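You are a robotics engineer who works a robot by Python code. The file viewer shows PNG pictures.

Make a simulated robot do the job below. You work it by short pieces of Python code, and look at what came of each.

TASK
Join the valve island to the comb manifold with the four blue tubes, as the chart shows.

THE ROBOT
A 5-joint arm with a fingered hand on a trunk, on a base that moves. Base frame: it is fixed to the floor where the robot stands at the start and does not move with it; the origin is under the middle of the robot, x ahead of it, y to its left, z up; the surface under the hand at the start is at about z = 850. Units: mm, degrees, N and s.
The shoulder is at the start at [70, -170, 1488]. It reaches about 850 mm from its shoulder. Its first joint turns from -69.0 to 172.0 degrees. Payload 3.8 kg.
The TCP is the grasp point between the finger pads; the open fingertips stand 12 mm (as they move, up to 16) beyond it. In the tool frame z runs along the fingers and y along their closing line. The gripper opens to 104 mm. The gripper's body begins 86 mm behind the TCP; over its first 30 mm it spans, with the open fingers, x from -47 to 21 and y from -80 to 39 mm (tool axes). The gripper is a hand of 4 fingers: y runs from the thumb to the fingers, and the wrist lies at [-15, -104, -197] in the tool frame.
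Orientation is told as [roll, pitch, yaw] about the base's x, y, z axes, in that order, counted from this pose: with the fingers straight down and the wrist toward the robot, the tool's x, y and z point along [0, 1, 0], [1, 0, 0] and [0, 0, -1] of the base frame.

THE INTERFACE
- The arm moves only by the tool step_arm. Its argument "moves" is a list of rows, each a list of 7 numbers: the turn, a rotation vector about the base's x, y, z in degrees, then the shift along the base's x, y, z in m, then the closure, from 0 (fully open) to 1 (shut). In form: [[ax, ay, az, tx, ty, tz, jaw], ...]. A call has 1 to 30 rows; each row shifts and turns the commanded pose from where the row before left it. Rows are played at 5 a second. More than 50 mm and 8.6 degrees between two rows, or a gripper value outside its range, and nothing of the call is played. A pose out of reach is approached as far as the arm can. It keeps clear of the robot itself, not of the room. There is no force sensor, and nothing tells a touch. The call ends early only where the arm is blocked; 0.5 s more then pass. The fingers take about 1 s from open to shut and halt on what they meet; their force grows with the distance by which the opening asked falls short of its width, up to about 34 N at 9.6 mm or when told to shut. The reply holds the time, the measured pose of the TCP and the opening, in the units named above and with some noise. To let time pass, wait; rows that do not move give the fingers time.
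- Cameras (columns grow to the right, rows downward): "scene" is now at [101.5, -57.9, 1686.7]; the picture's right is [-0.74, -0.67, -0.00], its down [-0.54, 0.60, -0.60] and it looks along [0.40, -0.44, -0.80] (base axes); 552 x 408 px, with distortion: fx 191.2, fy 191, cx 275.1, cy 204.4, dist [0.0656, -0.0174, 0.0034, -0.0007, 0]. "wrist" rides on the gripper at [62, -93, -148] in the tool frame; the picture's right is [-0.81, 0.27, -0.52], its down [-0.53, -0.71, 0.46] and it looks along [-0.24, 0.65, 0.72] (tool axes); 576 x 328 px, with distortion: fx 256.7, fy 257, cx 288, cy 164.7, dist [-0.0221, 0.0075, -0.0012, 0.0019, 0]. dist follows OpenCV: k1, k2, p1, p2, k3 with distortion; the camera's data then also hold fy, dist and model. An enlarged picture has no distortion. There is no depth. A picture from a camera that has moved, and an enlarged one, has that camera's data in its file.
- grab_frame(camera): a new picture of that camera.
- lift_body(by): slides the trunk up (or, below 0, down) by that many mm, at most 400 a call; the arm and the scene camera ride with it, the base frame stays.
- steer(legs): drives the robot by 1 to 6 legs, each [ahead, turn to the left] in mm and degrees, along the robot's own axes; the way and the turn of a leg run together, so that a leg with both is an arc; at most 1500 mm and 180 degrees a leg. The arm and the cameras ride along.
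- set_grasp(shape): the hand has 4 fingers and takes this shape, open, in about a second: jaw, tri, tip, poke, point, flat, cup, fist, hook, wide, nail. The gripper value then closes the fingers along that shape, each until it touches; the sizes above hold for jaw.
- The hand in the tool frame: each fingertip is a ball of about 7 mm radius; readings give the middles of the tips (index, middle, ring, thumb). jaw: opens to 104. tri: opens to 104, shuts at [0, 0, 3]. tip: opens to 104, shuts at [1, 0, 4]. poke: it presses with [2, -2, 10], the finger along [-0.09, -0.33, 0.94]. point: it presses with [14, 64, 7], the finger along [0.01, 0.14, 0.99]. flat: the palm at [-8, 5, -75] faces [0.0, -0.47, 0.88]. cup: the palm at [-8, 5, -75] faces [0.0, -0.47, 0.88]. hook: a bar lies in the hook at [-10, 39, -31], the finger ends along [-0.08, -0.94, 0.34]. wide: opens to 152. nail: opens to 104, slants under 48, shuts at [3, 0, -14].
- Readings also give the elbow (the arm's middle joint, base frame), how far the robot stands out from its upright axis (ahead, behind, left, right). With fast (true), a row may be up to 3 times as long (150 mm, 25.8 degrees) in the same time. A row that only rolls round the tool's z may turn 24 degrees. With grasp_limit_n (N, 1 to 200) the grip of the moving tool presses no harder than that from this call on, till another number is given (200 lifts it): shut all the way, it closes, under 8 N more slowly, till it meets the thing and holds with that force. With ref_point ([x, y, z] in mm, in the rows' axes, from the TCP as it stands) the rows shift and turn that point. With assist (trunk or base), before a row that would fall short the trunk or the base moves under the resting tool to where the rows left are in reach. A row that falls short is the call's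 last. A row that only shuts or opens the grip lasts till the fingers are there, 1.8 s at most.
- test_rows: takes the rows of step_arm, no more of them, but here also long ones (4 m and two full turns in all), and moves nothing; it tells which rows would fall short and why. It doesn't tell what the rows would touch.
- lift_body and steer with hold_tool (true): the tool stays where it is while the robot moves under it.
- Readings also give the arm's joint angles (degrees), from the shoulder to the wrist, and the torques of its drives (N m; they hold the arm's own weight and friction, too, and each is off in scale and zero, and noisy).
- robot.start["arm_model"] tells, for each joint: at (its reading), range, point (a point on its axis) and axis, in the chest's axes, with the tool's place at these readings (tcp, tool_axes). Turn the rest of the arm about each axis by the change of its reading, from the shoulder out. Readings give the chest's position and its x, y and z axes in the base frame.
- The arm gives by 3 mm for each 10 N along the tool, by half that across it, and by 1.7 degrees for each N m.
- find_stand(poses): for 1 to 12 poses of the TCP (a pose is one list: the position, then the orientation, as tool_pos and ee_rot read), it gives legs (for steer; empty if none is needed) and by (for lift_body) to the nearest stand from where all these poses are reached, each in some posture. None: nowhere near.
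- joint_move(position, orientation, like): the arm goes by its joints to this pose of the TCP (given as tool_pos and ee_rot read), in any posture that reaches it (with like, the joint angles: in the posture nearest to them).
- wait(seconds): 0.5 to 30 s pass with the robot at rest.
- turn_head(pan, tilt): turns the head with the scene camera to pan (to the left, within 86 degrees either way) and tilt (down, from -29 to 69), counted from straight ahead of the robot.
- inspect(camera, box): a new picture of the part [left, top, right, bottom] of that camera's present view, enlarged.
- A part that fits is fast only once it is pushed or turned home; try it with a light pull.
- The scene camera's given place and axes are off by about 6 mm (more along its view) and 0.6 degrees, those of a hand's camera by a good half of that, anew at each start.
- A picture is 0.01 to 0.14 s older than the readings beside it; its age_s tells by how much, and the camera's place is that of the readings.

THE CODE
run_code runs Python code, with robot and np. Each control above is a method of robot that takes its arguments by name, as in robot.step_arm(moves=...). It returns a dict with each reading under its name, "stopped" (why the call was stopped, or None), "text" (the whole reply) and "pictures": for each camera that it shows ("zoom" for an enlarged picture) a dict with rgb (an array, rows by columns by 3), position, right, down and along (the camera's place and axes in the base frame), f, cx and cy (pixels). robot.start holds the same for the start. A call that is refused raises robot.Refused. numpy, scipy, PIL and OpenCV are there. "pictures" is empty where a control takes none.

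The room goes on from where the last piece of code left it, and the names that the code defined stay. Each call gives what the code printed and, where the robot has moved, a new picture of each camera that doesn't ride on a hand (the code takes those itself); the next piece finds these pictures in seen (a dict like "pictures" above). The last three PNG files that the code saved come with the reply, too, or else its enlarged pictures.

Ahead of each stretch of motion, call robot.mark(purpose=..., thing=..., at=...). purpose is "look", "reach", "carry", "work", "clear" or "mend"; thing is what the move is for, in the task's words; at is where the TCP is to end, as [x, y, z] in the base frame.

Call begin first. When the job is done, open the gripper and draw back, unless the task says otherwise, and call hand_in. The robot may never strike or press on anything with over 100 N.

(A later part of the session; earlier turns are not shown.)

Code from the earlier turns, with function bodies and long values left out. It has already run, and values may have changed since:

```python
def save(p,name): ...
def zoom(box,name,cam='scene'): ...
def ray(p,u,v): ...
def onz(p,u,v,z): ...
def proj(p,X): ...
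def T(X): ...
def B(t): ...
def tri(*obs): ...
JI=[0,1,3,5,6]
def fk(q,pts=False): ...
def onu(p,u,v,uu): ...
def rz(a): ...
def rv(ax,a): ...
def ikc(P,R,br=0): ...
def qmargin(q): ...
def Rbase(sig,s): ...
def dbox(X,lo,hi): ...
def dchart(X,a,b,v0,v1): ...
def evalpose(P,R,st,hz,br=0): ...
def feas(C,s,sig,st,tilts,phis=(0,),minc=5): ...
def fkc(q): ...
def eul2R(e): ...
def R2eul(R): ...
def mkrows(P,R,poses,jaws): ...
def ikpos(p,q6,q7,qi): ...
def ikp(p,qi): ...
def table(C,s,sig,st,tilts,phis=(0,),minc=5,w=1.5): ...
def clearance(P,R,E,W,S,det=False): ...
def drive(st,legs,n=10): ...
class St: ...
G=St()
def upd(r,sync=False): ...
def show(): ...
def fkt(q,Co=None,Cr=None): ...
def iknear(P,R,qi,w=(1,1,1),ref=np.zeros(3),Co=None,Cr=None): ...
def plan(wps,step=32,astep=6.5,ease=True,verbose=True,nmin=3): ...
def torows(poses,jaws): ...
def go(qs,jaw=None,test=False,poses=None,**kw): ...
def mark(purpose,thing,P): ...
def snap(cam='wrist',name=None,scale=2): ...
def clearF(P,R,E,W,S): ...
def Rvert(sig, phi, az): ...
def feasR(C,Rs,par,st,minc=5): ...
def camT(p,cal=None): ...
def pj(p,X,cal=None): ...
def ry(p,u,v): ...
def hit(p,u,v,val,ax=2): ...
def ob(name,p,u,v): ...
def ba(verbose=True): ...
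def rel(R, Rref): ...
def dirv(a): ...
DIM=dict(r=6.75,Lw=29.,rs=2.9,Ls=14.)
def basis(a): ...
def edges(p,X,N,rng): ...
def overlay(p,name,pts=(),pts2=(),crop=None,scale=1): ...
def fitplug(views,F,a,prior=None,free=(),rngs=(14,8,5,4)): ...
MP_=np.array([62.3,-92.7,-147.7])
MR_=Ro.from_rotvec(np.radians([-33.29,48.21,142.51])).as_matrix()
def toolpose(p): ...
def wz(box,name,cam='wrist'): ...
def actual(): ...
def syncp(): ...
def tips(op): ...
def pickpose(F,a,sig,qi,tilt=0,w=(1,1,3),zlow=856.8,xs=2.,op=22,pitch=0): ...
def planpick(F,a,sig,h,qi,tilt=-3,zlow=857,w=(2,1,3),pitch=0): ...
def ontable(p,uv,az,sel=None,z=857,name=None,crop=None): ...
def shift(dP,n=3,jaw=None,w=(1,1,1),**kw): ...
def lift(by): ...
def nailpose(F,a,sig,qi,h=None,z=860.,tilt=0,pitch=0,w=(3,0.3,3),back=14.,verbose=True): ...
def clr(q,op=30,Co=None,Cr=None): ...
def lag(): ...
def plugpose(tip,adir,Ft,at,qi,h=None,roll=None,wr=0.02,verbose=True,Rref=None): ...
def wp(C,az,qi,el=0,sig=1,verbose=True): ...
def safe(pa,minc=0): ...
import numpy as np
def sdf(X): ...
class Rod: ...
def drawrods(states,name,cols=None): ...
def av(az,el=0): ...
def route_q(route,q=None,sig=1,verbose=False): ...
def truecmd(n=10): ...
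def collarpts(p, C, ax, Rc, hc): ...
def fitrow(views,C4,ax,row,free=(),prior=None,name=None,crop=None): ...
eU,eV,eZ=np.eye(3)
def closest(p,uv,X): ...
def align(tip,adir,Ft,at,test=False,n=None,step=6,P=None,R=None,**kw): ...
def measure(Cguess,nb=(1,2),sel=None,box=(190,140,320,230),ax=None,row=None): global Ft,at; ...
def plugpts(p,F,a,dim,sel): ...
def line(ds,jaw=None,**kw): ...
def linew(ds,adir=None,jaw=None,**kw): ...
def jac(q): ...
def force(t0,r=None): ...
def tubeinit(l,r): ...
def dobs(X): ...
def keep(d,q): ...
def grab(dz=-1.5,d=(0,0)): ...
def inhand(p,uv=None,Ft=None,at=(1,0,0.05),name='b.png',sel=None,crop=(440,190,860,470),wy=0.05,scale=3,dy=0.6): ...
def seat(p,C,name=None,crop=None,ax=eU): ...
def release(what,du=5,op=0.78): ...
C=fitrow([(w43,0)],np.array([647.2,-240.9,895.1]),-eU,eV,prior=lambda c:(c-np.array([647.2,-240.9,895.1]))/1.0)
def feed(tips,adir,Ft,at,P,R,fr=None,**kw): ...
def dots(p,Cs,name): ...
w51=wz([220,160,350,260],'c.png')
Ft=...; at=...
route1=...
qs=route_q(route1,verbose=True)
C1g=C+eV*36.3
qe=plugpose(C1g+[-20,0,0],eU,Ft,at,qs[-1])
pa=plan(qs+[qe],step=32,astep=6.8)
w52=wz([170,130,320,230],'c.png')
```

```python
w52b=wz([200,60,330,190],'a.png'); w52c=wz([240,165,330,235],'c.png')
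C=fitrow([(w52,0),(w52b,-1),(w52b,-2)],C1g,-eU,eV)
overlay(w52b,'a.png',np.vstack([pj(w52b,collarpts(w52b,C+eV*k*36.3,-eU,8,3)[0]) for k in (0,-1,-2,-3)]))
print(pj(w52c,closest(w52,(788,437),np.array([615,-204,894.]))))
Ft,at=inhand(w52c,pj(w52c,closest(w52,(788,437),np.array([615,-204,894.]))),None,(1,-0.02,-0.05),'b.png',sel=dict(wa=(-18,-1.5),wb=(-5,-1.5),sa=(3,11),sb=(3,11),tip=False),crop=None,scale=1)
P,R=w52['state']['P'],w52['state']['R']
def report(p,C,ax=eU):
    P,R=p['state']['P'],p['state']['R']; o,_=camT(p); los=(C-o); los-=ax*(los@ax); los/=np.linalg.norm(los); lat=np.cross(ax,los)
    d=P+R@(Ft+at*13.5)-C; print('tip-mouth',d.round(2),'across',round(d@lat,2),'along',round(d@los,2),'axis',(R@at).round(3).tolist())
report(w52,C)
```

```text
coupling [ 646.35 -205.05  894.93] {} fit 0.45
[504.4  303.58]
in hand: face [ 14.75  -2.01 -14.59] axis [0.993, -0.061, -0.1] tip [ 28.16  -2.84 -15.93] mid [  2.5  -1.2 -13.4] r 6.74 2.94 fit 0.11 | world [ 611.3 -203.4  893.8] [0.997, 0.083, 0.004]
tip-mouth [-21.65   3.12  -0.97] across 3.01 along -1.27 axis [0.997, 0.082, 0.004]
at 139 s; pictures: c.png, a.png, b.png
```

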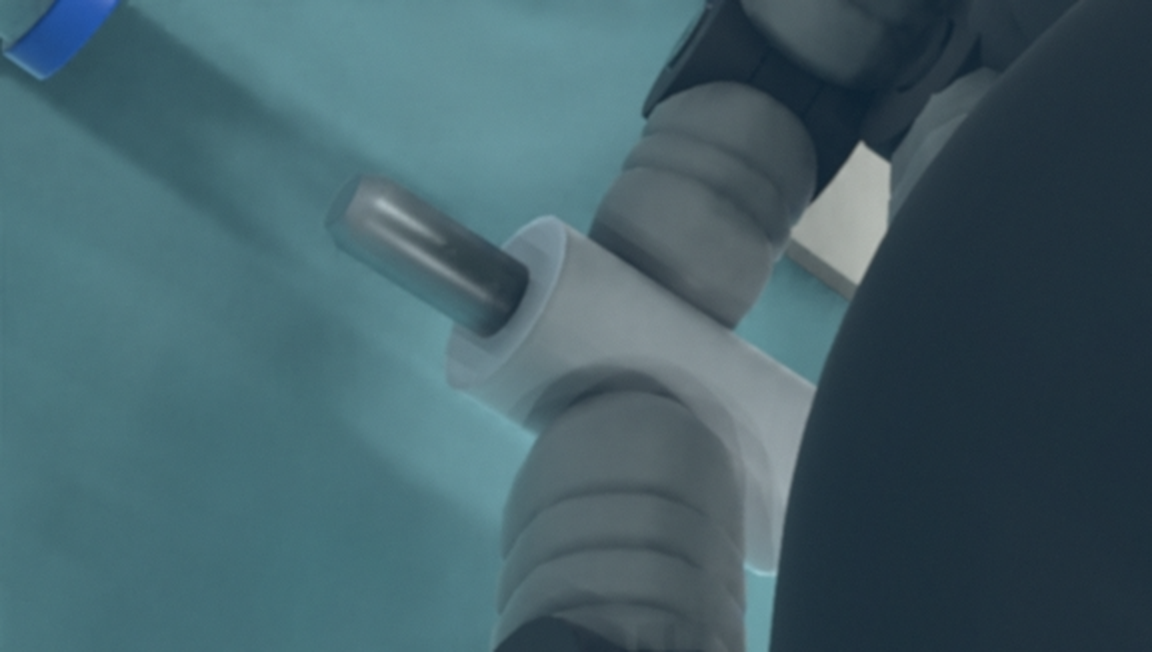

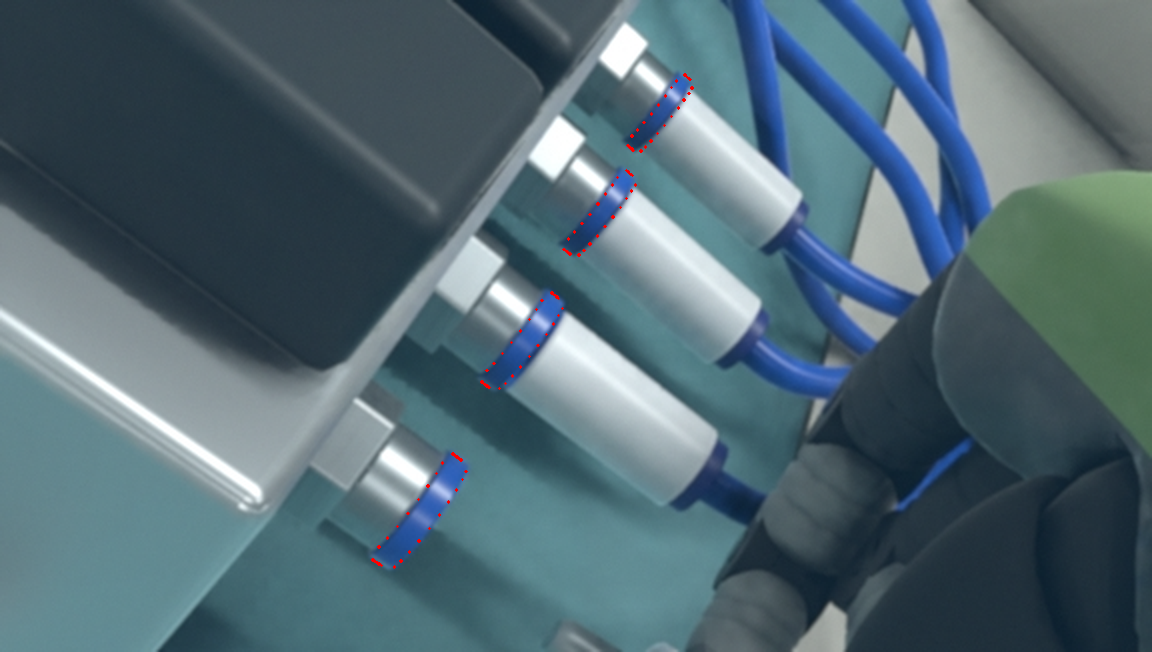

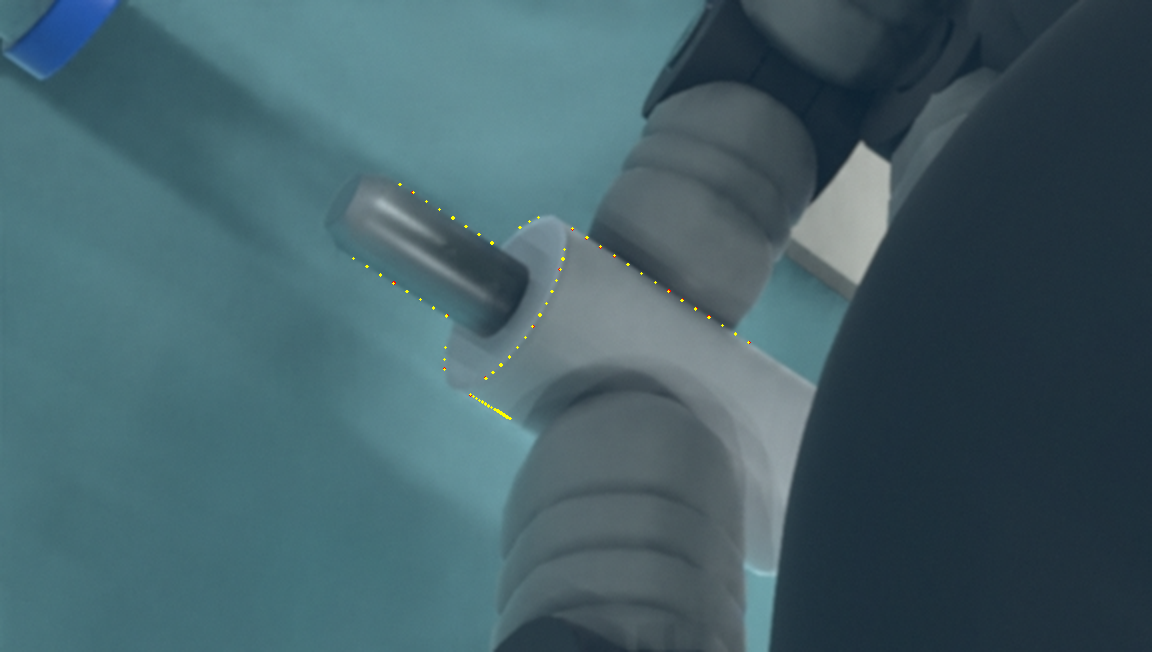

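```python
mark('work','blue tube coupling into valve 1',G.P+[36,-2,1])
r=align(C+[-5,0,0],eU,Ft,at,step=7,P=P,R=R)
w53=wz([190,140,320,230],'c.png'); w53b=wz([215,90,345,180],None)
C=fitrow([(w53,0),(w53b,-1),(w53b,-2)],C,-eU,eV)
Ft,at=inhand(w53,None,Ft,at,'b.png',sel=dict(wa=(-18,-1.5),wb=(-5,-1.5),sa=(3,11),sb=(3,11),tip=False),crop=(420,200,1000,650),scale=2)
report(w53,C)
overlay(w53,'a.png',pj(w53,collarpts(w53,C,-eU,8,3)[0]),pj(w53,C-np.outer(np.arange(0,45,1.5),eU)))
```

```text
q [ -11.2   28.7   79.7 -101.7  129.4] miss 0.01 rel [-6.3 -5.2  3.5] clear [24.3 17.   5. ]
t 140.2 stopped None | TCP [ 612.9 -207.1  883.5] cmd [ 613.6 -207.6  882.6] rot err [-0.06 -0.1  -0.04] | open 5.6 
 q [ -11.4   28.6   80.  -102.   129.6] tq [ 2.06 11.5   3.55 -0.33  0.01] stand [159.7   9.5  40.3] h 1487.7 
 tips [[3.3, 9.4, -13.6], [-7.5, -3.2, -58.6], [-25.3, -5.1, -66.6], [0.9, -12.6, -15.6]]
coupling [ 647.66 -204.68  895.71] {} fit 0.34
in hand: face [ 13.91  -1.21 -12.45] axis [0.997, -0.019, -0.07] tip [ 27.38  -1.47 -13.39] mid [  2.5  -1.  -11.7] r 6.95 2.36 fit 0.28 | world [ 628.5 -205.   894.9] [0.999, -0.047, -0.023]
tip-mouth [-5.72 -0.95 -1.15] across 0.02 along 1.49 axis [0.999, -0.047, -0.023]
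at 140 s; pictures: scene, c.png, b.png, a.png
```

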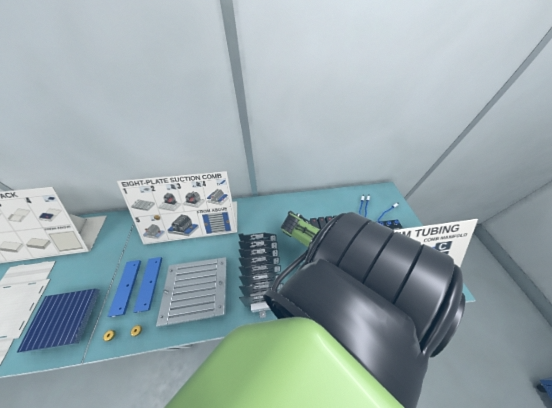

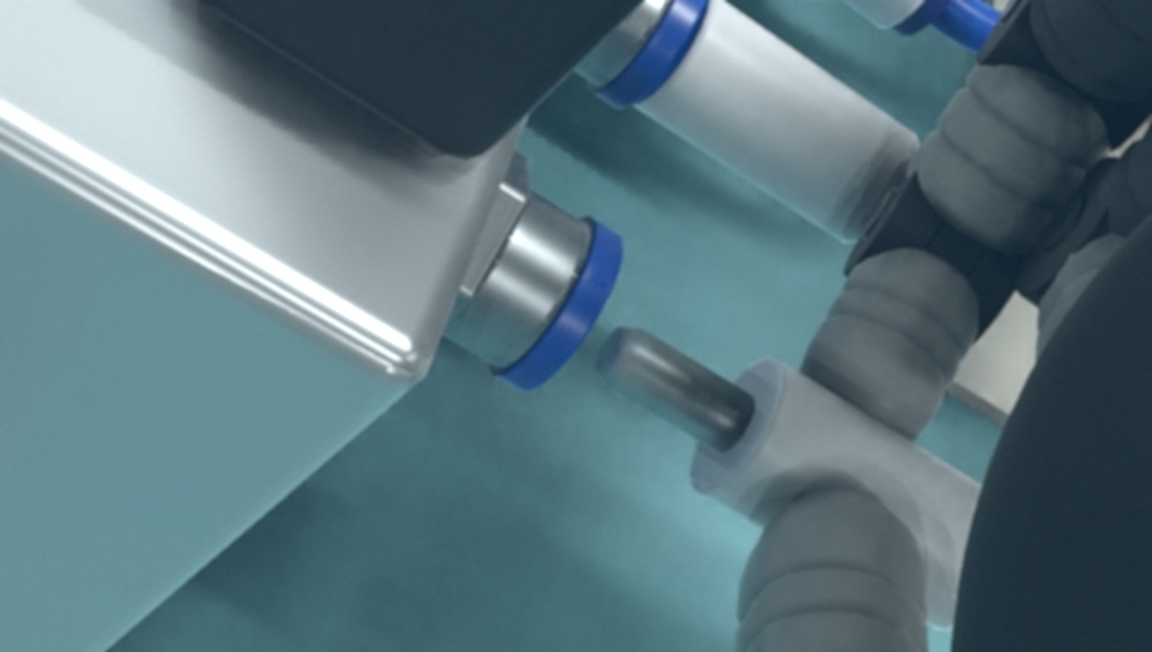

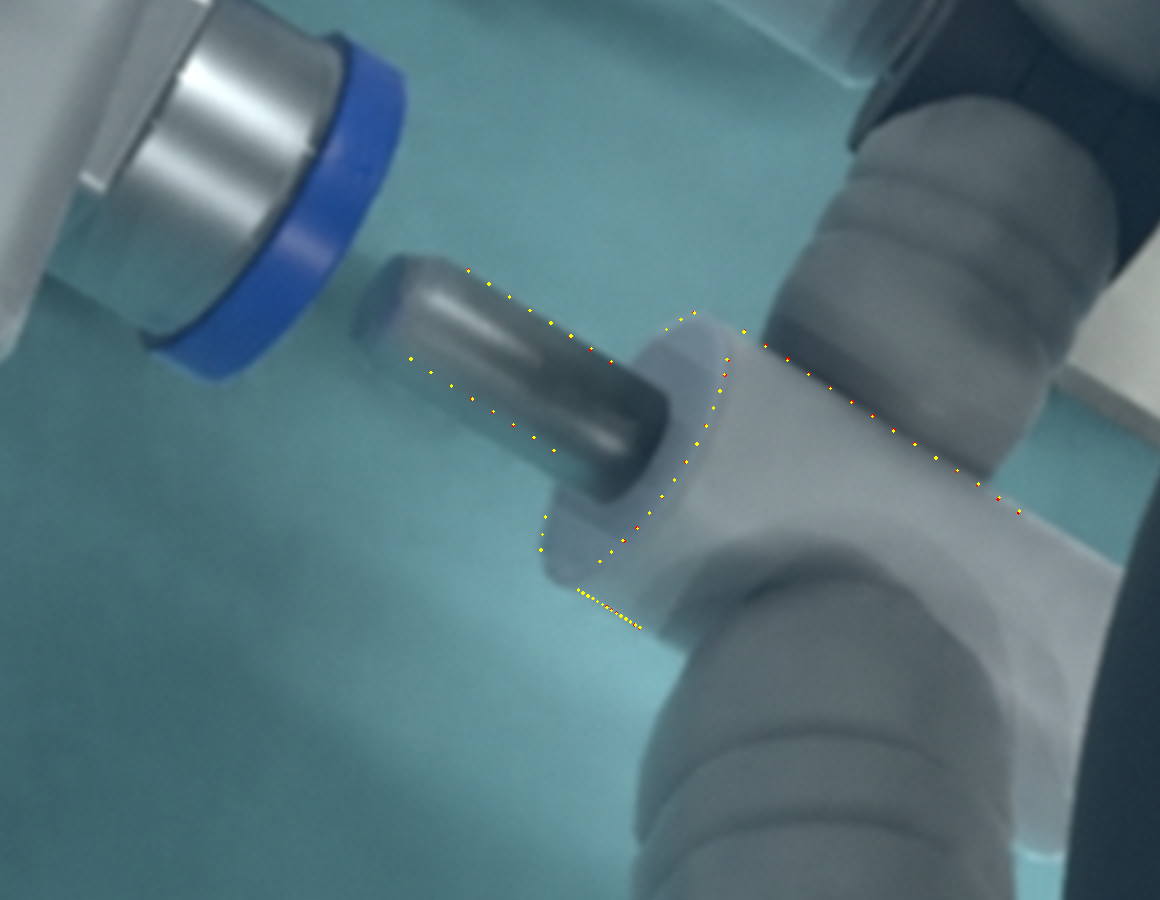

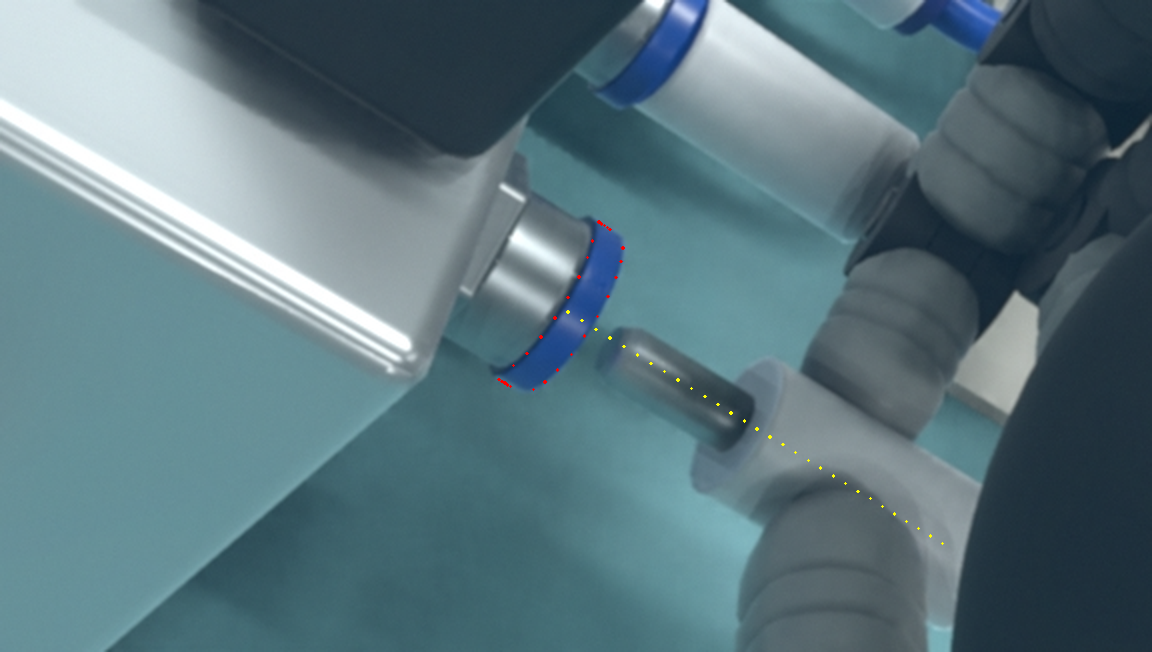

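```python
Ft,at=inhand(w53,None,Ft,at,None,sel=dict(wa=(-18,-1.5),wb=(-5,-1.5),sa=(3,11),sb=None,tip=False))
report(w53,C)
P,R=w53['state']['P'],w53['state']['R']
X,N=plugpts(w53,P+R@Ft,R@at,DIM,dict(wa=(-18,-1.5),wb=(-5,-1.5),sa=(3,11),sb=(3,11),tip=False)); overlay(w53,'b.png',pj(w53,X),crop=(420,200,1000,650),scale=2)
```

```text
in hand: face [ 14.01  -1.49 -12.53] axis [0.997, -0.043, -0.062] tip [ 27.47  -2.06 -13.37] mid [  2.5  -1.  -11.8] r 6.87 2.77 fit 0.09 | world [ 628.6 -204.7  894.9] [0.999, -0.024, -0.034]
tip-mouth [-5.6  -0.37 -1.25] across 0.53 along 1.19 axis [0.999, -0.024, -0.034]
at 140 s; pictures: b.png
```

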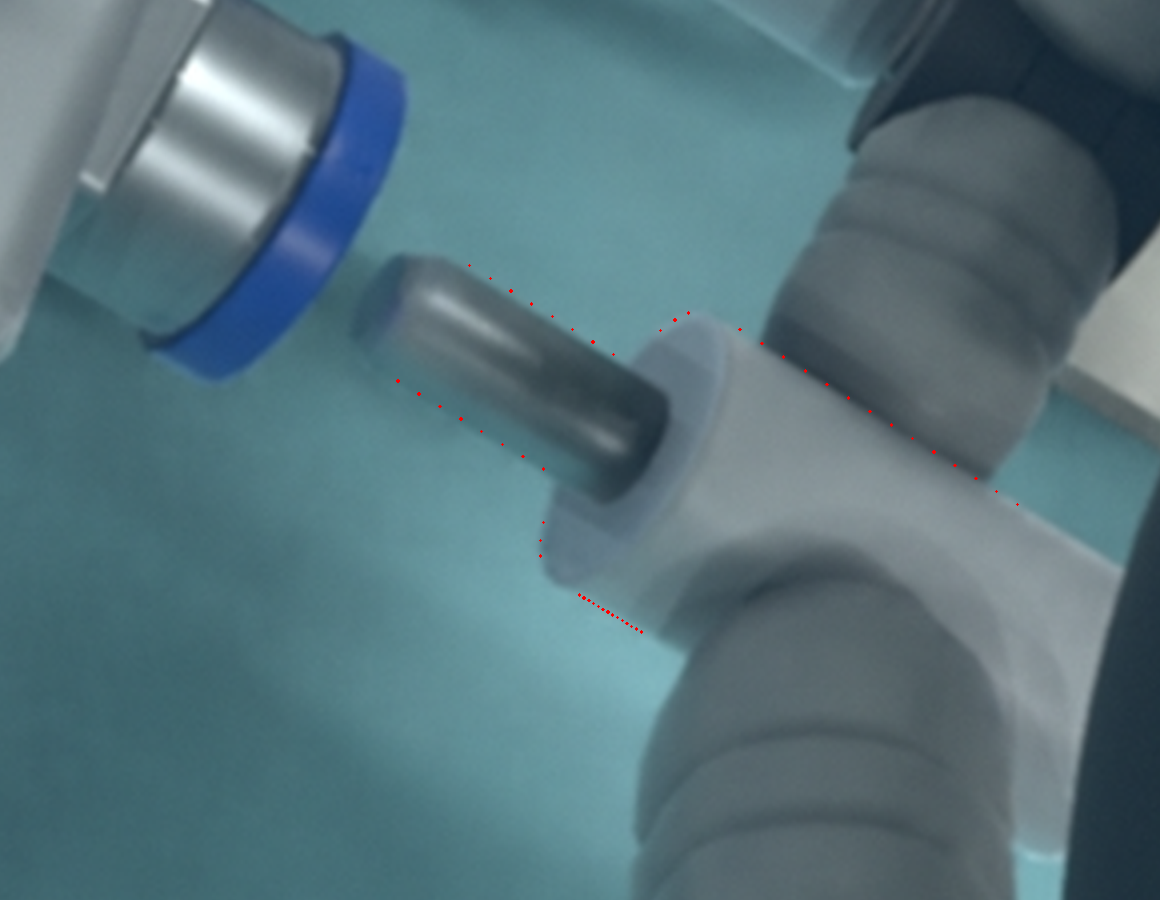

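```python
Cc=C+np.array([0,-0.68,-0.74])*0.5-np.array([0,.74,-.68])*0.15
T0=np.array(G.r['joint torques'])[JI]
r=feed([Cc+[-3.5,0,0],Cc+[-1,0,0],Cc+[2,0,0]],eU,Ft,at,P,R,fr=[.7,1])
force(T0); lag()
w54=wz([190,140,320,230],'c.png')
```

```text
t 141.2 stopped None | TCP [ 620.1 -208.2  884.8] cmd [ 621.7 -208.2  882.6] rot err [-0.08 -0.   -0.04] | open 5.3 
 q [-12.2  29.3  80.9 -99.9 129.8] tq [ 2.85 12.18  2.75 -0.1   0.  ] stand [158.5  10.5  40.3] h 1487.3 
 tips [[3.3, 9.4, -13.6], [-7.5, -3.2, -58.6], [-25.3, -5.1, -66.6], [0.9, -12.6, -15.6]]
hand pushes with [ 1.1 -0.3 -1.2] N; rest [ 0.59  0.49 -0.73  0.   -0.03]
actual-cmd [-1.36 -0.42  1.72] tip heights [898.6 898.6]
at 141 s; pictures: scene, c.png
```

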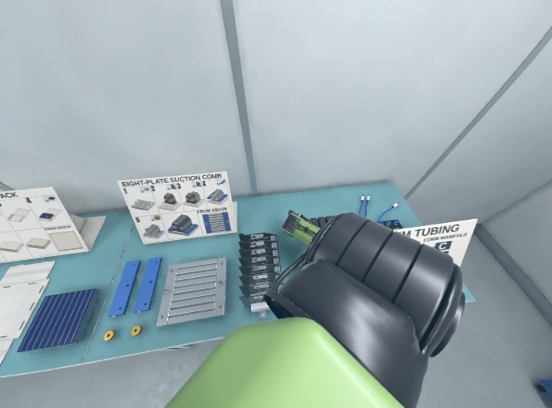

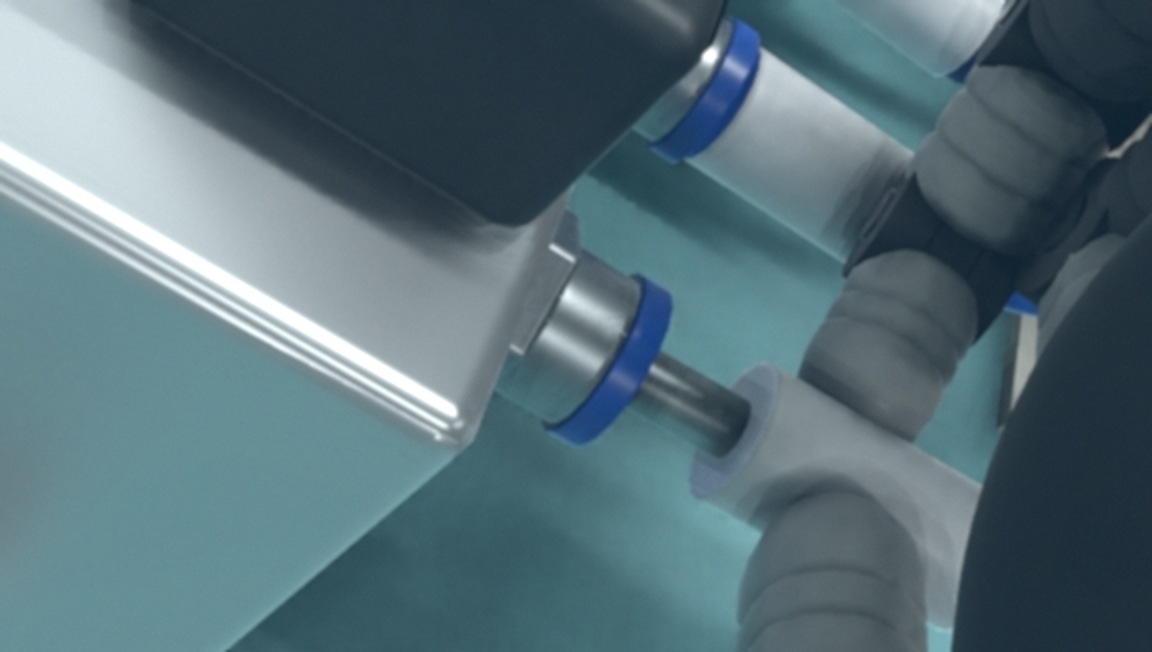

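```python
T0=np.array(G.r['joint torques'])[JI]
r=linew([(3,.3,0),(6,.7,-.3),(9,1.2,-.6),(12,1.7,-.9),(15,2,-1.1),(18,2.2,-1.2)],grasp_limit_n=20)
force(T0); lag()
w55=wz([230,150,350,260],'c.png')
Cn=fitrow([(w55,0)],C,-eU,eV,prior=lambda c:(c-C)/2); dots(w55,[Cn,Cn-eV*36.3],'a.png')
```

```text
t 142.8 stopped None | TCP [ 629.4 -207.3  884.6] cmd [ 639.7 -205.9  881.4] rot err [-0.36  0.3  -0.57] | open 4.7 
 q [ -9.8  29.5  78.  -99.5 128.7] tq [10.89 17.75  5.31  1.59  0.16] stand [153.6   9.1  40.2] h 1488.1 
 tips [[3.3, 9.4, -13.6], [-7.5, -3.2, -58.6], [-25.3, -5.1, -66.6], [-0.5, -13.3, -16.5]]
hand pushes with [9.7 4.6 6. ] N; rest [ 0.98  1.74 -1.33  0.05 -0.1 ]
actual-cmd [-10.49  -1.62   2.58] tip heights [898.2 899.1]
coupling [ 646.48 -206.37  893.16] {} fit 0.3
at 143 s; pictures: scene, c.png, a.png
```

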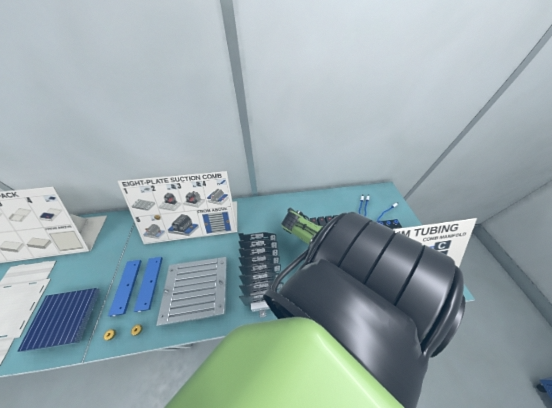

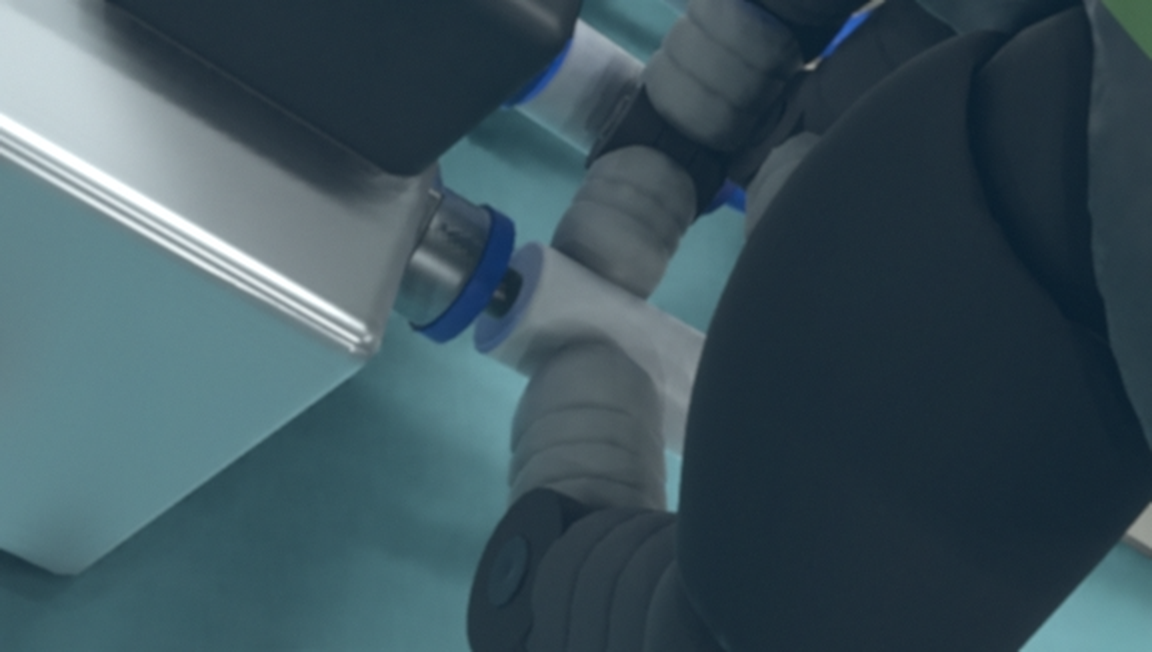

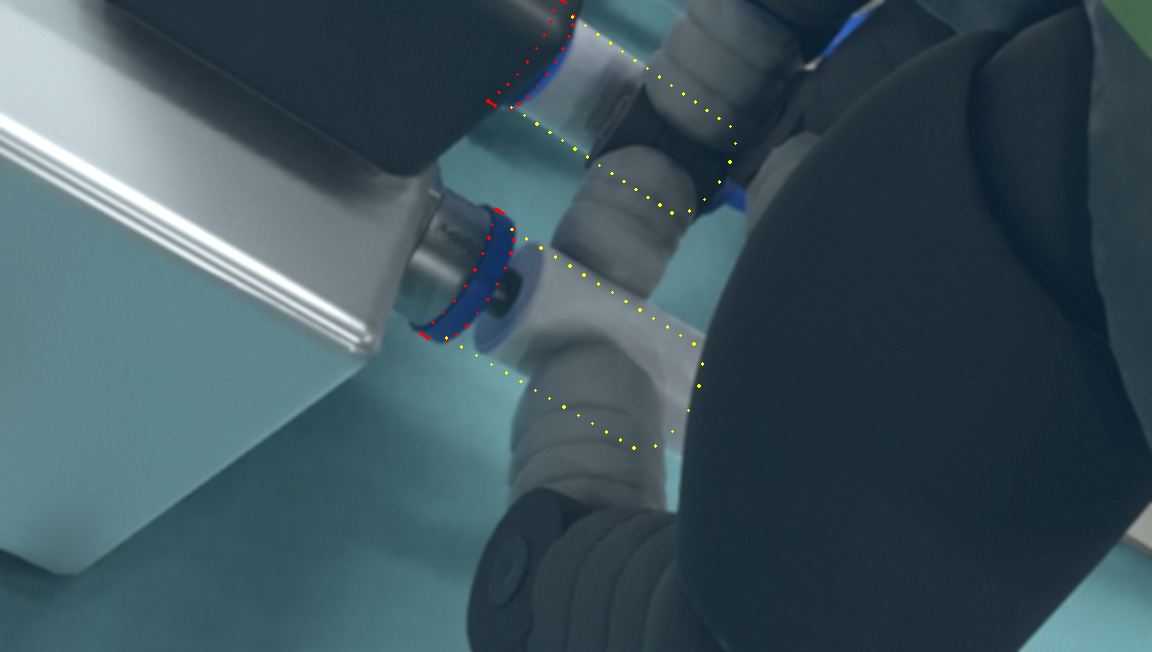

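```python
r=linew([(1.5,.6,-.7),(3.2,1.0,-1.1),(5,1.2,-1.3)])
force(T0); lag()
w56=wz([230,150,350,260],'c.png')
Cn=fitrow([(w56,0)],Cn,-eU,eV,prior=lambda c:(c-C)/2); dots(w56,[Cn,Cn-eV*36.3],'a.png')
```

```text
t 143.6 stopped None | TCP [ 634.2 -207.9  883.3] cmd [ 644.7 -204.6  880.1] rot err [-0.8   0.2  -0.66] | open 4.7 
 q [ -8.9  29.5  76.8 -98.9 128.4] tq [12.18 17.9   5.37  2.03  0.14] stand [153.8   9.5  40.3] h 1488.6 
 tips [[3.3, 9.4, -13.6], [-7.5, -3.2, -58.6], [-25.3, -5.1, -66.6], [1.5, -13.3, -15.0]]
hand pushes with [11.   5.9  5.1] N; rest [ 1.3   2.17 -1.78  0.06 -0.13]
actual-cmd [-10.4   -3.27   3.83] tip heights [898.1 897.5]
coupling [ 646.98 -207.44  894.16] {} fit 0.26
at 144 s; pictures: scene, c.png, a.png
```

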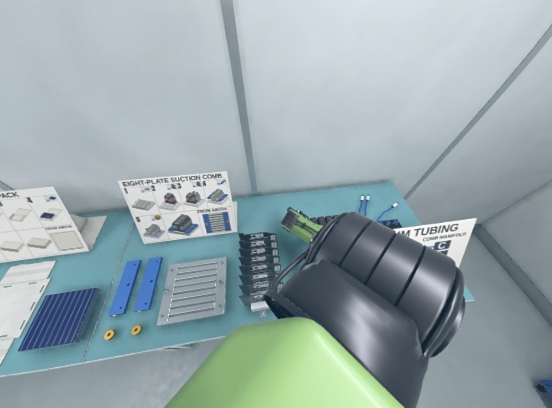

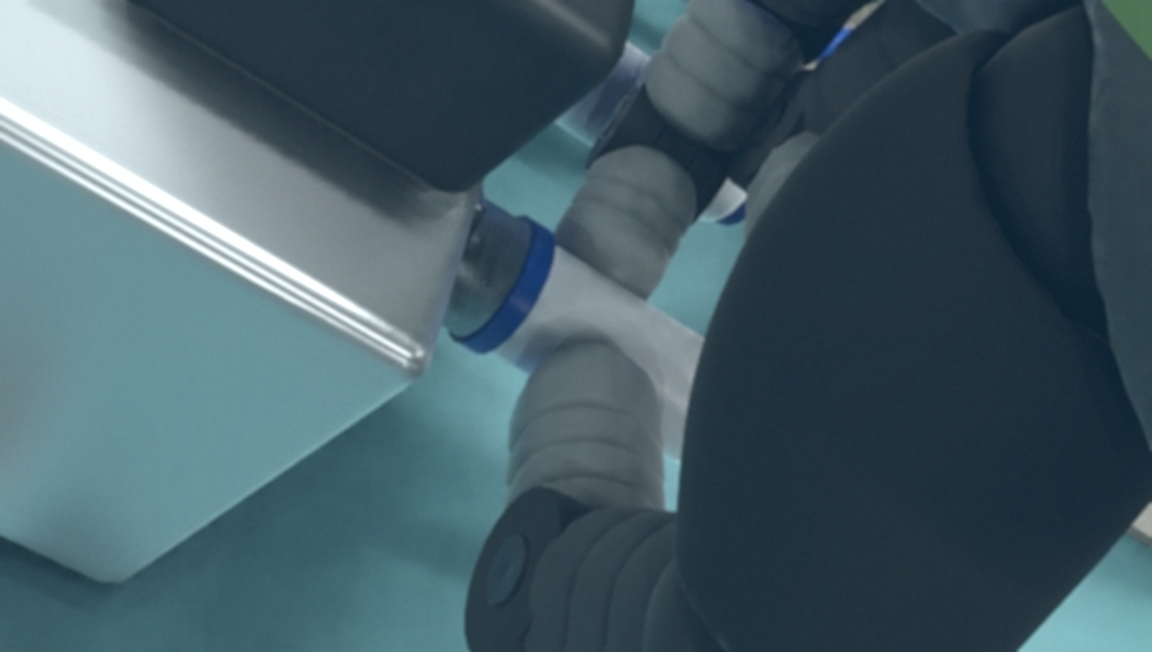

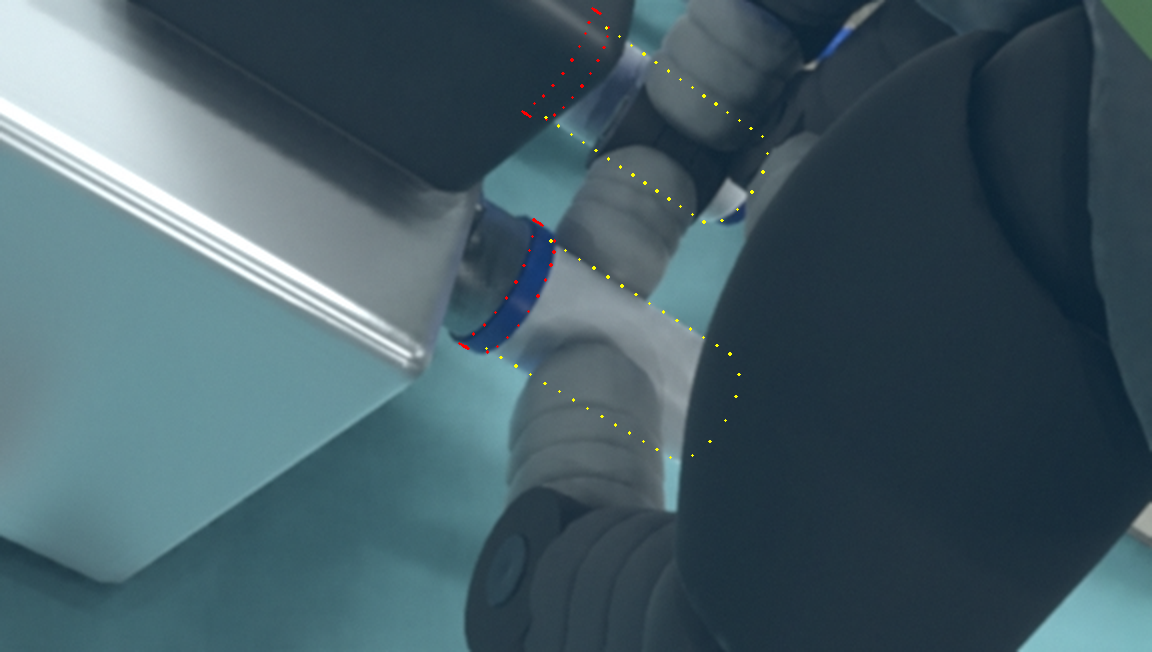

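```python
Pa=actual()[0]
r=linew([(-5,-1,.8),(-11,-2.2,1.7),(-17,-3.2,2.4)])
force(T0); Pb=lag()[0]; print('hand returned',(Pb-Pa).round(2))
w57=wz([230,150,350,260],'c.png')
Cn=fitrow([(w57,0)],Cn,-eU,eV,prior=lambda c:(c-C)/2); dots(w57,[Cn,Cn-eV*36.3],'c.png')
```

```text
t 144.5 stopped None | TCP [ 632.2 -209.   884.3] cmd [ 627.7 -207.9  882.5] rot err [-0.16 -0.5  -0.09] | open 4.7 
 q [-11.   29.7  79.7 -99.3 129.6] tq [-3.38  8.79  1.18 -1.3  -0.09] stand [161.3   9.4  40.3] h 1487.3 
 tips [[3.5, 8.9, -13.2], [-7.5, -3.2, -58.6], [-25.3, -5.1, -66.6], [1.8, -13.1, -15.2]]
hand pushes with [-6.4 -4.2 -4.3] N; rest [-1.09 -1.16  1.38 -0.01  0.07]
actual-cmd [4.72 0.44 2.36] tip heights [898.7 898.7]
hand returned [-1.89  0.38  0.94]
coupling [ 646.93 -206.56  894.03] {} fit 0.23
at 145 s; pictures: scene, c.png
```

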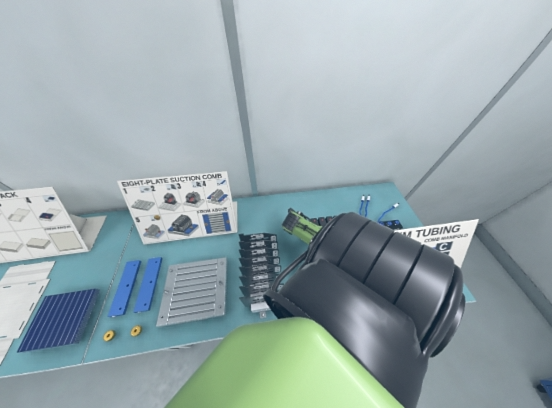

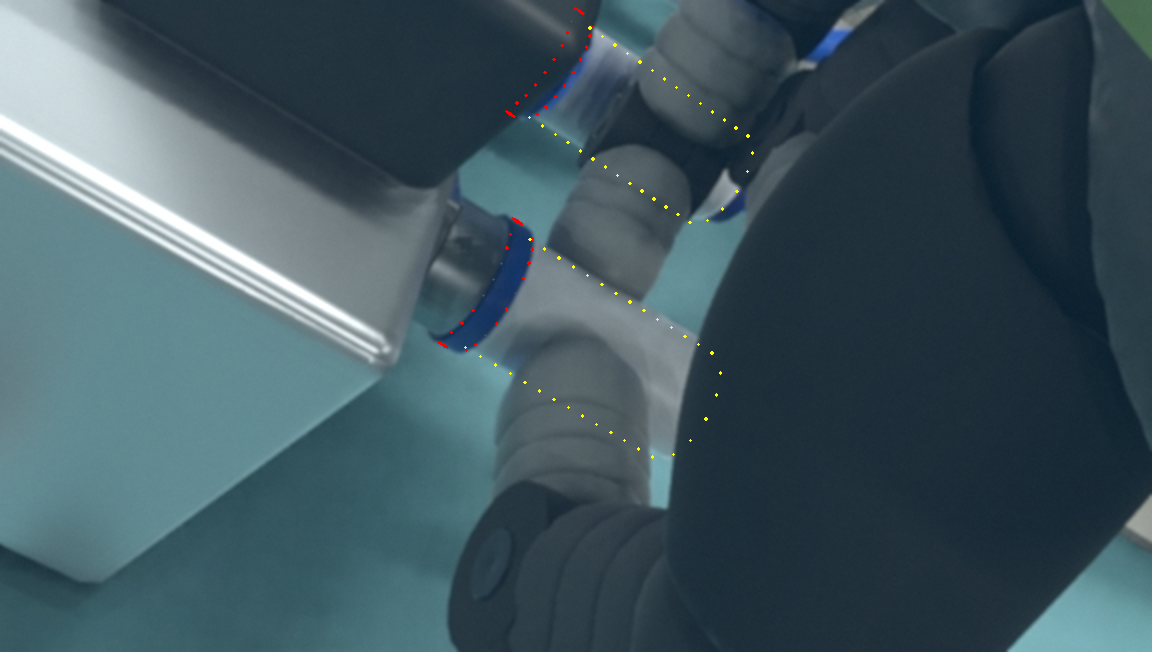

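```python
release('blue tube coupling in valve 1',du=4,op=0.8)
qA=keep((-4,4,22),G.q)
qB=wp((640,-200,985),8,qA)
for c,az_,el_ in [((700,-210,1120),20,0),((700,-210,1180),25,0),((720,-200,1180),30,0),((690,-220,1190),20,10),((690,-220,1190),20,-10)]:
    q=wp(c,az_,qB,el=el_); P,R=fkt(q)[:2]; o=P+R@MP_; A=R@MR_; print('  cam',o.round(0),'looks at',(o+A[:,2]*(870-o[2])/A[2,2]).round(0),'lowest',P[2].round(0))
```

```text
t 146.2 stopped None | TCP [ 630.2 -209.9  887.1] cmd [ 631.7 -208.   882.5] rot err [-0.18 -0.19 -0.32] | open 26.8 
 q [-10.7  29.8  79.3 -99.6 129.3] tq [ 0.88 10.61  2.04 -0.2  -0.02] stand [158.6   9.9  40.3] h 1487.5 
 tips [[2.5, 20.9, -14.5], [-7.9, -2.3, -48.3], [-25.3, -6.8, -56.3], [2.1, -19.9, -15.1]]
actual-cmd [-0.17 -1.69  4.35] tip heights [903.2 899.8]
(640, -200, 985) 8 q [ -20.   37.  103. -108.  127.] miss 0.0 rel [-7.  1. -1.] clear [40. 26.  5.]
(700, -210, 1120) 20 q [ -33.   61.  123. -108.  130.] miss 0.0 rel [-20.  10.  -9.] clear [99. 19.  4.]
  cam [ 666.  -74. 1221.] looks at [ 897. -662.  870.] lowest 1107.0
(700, -210, 1180) 25 q [ -52.   89.  133. -108.  106.] miss 0.3 rel [-25. -35. -59.] clear [99. 19.  4.]
  cam [ 598.  -73. 1209.] looks at [ 2308. -1730.   870.] lowest 1171.0
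(720, -200, 1180) 30 q [ -44.   80.  130. -108.  139.] miss 0.0 rel [-30.  10. -12.] clear [99. 19.  4.]
  cam [ 647.  -63. 1257.] looks at [1275. -971.  870.] lowest 1168.0
(690, -220, 1190) 20 q [ -51.   89.  134. -108.   67.] miss 0.5 rel [  8. -63. -85.] clear [99. 19.  4.]
  cam [ 562. -104. 1196.] looks at [ 3222. -1890.   870.] lowest 1185.0
(690, -220, 1190) 20 q [ -52.   89.  134. -108.   67.] miss 0.4 rel [-11. -62. -86.] clear [99. 19.  4.]
  cam [ 562. -104. 1195.] looks at [ 3229. -1889.   870.] lowest 1185.0
at 146 s; pictures: scene
```

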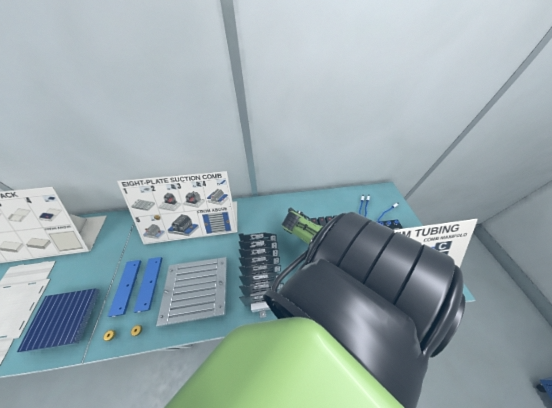

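```python
qC=wp((700,-215,1105),26,qB)
pa=plan([qA,qB,qC],step=36)
mark('clear','valve island',fkt(qC)[0])
r=go(pa)
snap('wrist','a.png'); s58=wz([320,175,440,260],'c.png','scene')
```

```text
(700, -215, 1105) 26 q [ -30.   58.  120. -108.  123.] miss 0.0 rel [-20.   5.  -4.] clear [99. 19.  4.]
rows 10 min clearance [10.7 17.   5. ] at row 0 joint margin 0.0
t 148.7 stopped None | TCP [ 701.8 -222.4 1092.9] cmd [ 701.8 -220.5 1091.9] rot err [ 0.11  0.12 -0.05] | open 21.9 
 q [ -30.1   58.3  120.1 -108.2  123.5] tq [ 1.49 13.14  3.44 -0.21  0.03] stand [157.9   8.9  40.3] h 1487.4 
 tips [[2.4, 18.2, -14.2], [-7.7, -3.9, -46.2], [-25.3, -6.8, -56.3], [1.8, -17.9, -14.8]]
at 149 s; pictures: scene, a.png, c.png
```

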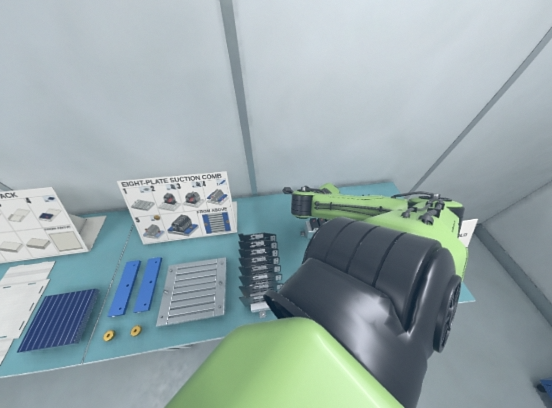

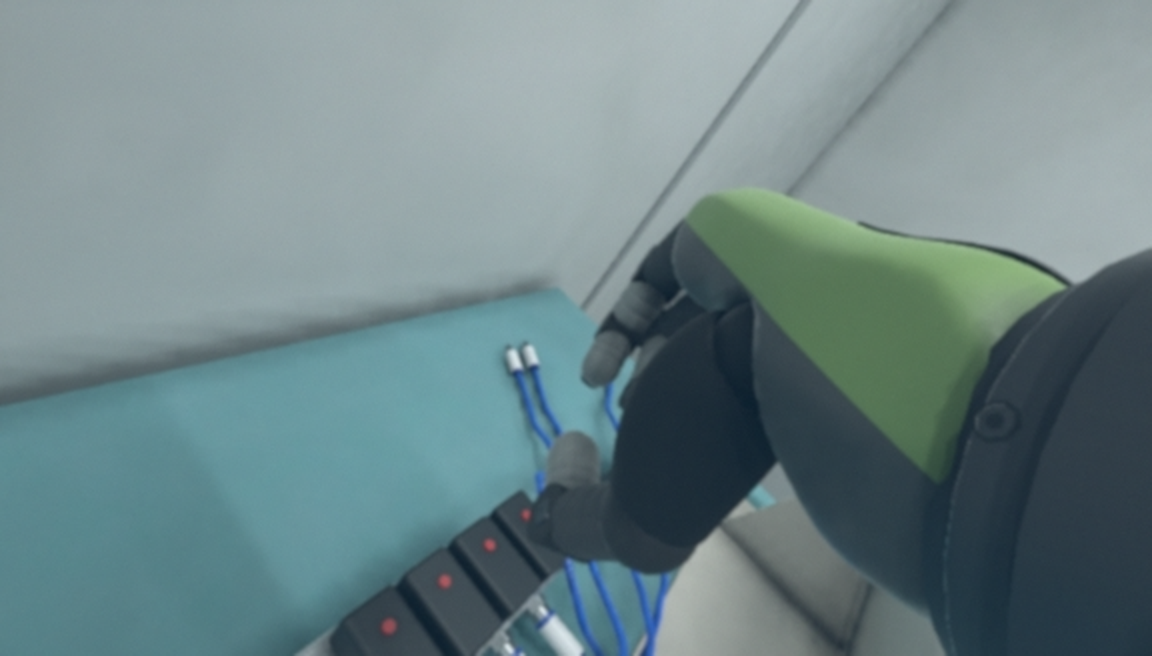

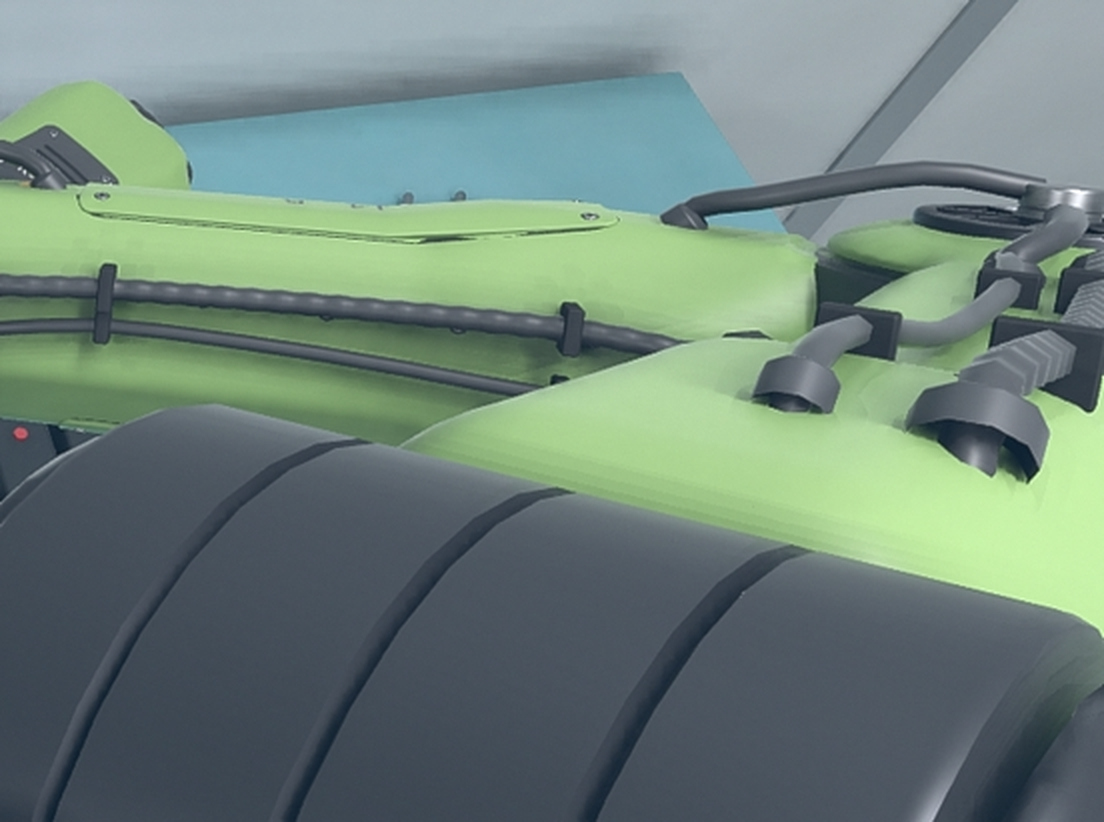

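```python
w58=wz([220,155,340,260],'a.png'); w58b=wz([230,245,370,328],'b.png')
```

```text
at 149 s; pictures: a.png, b.png
```

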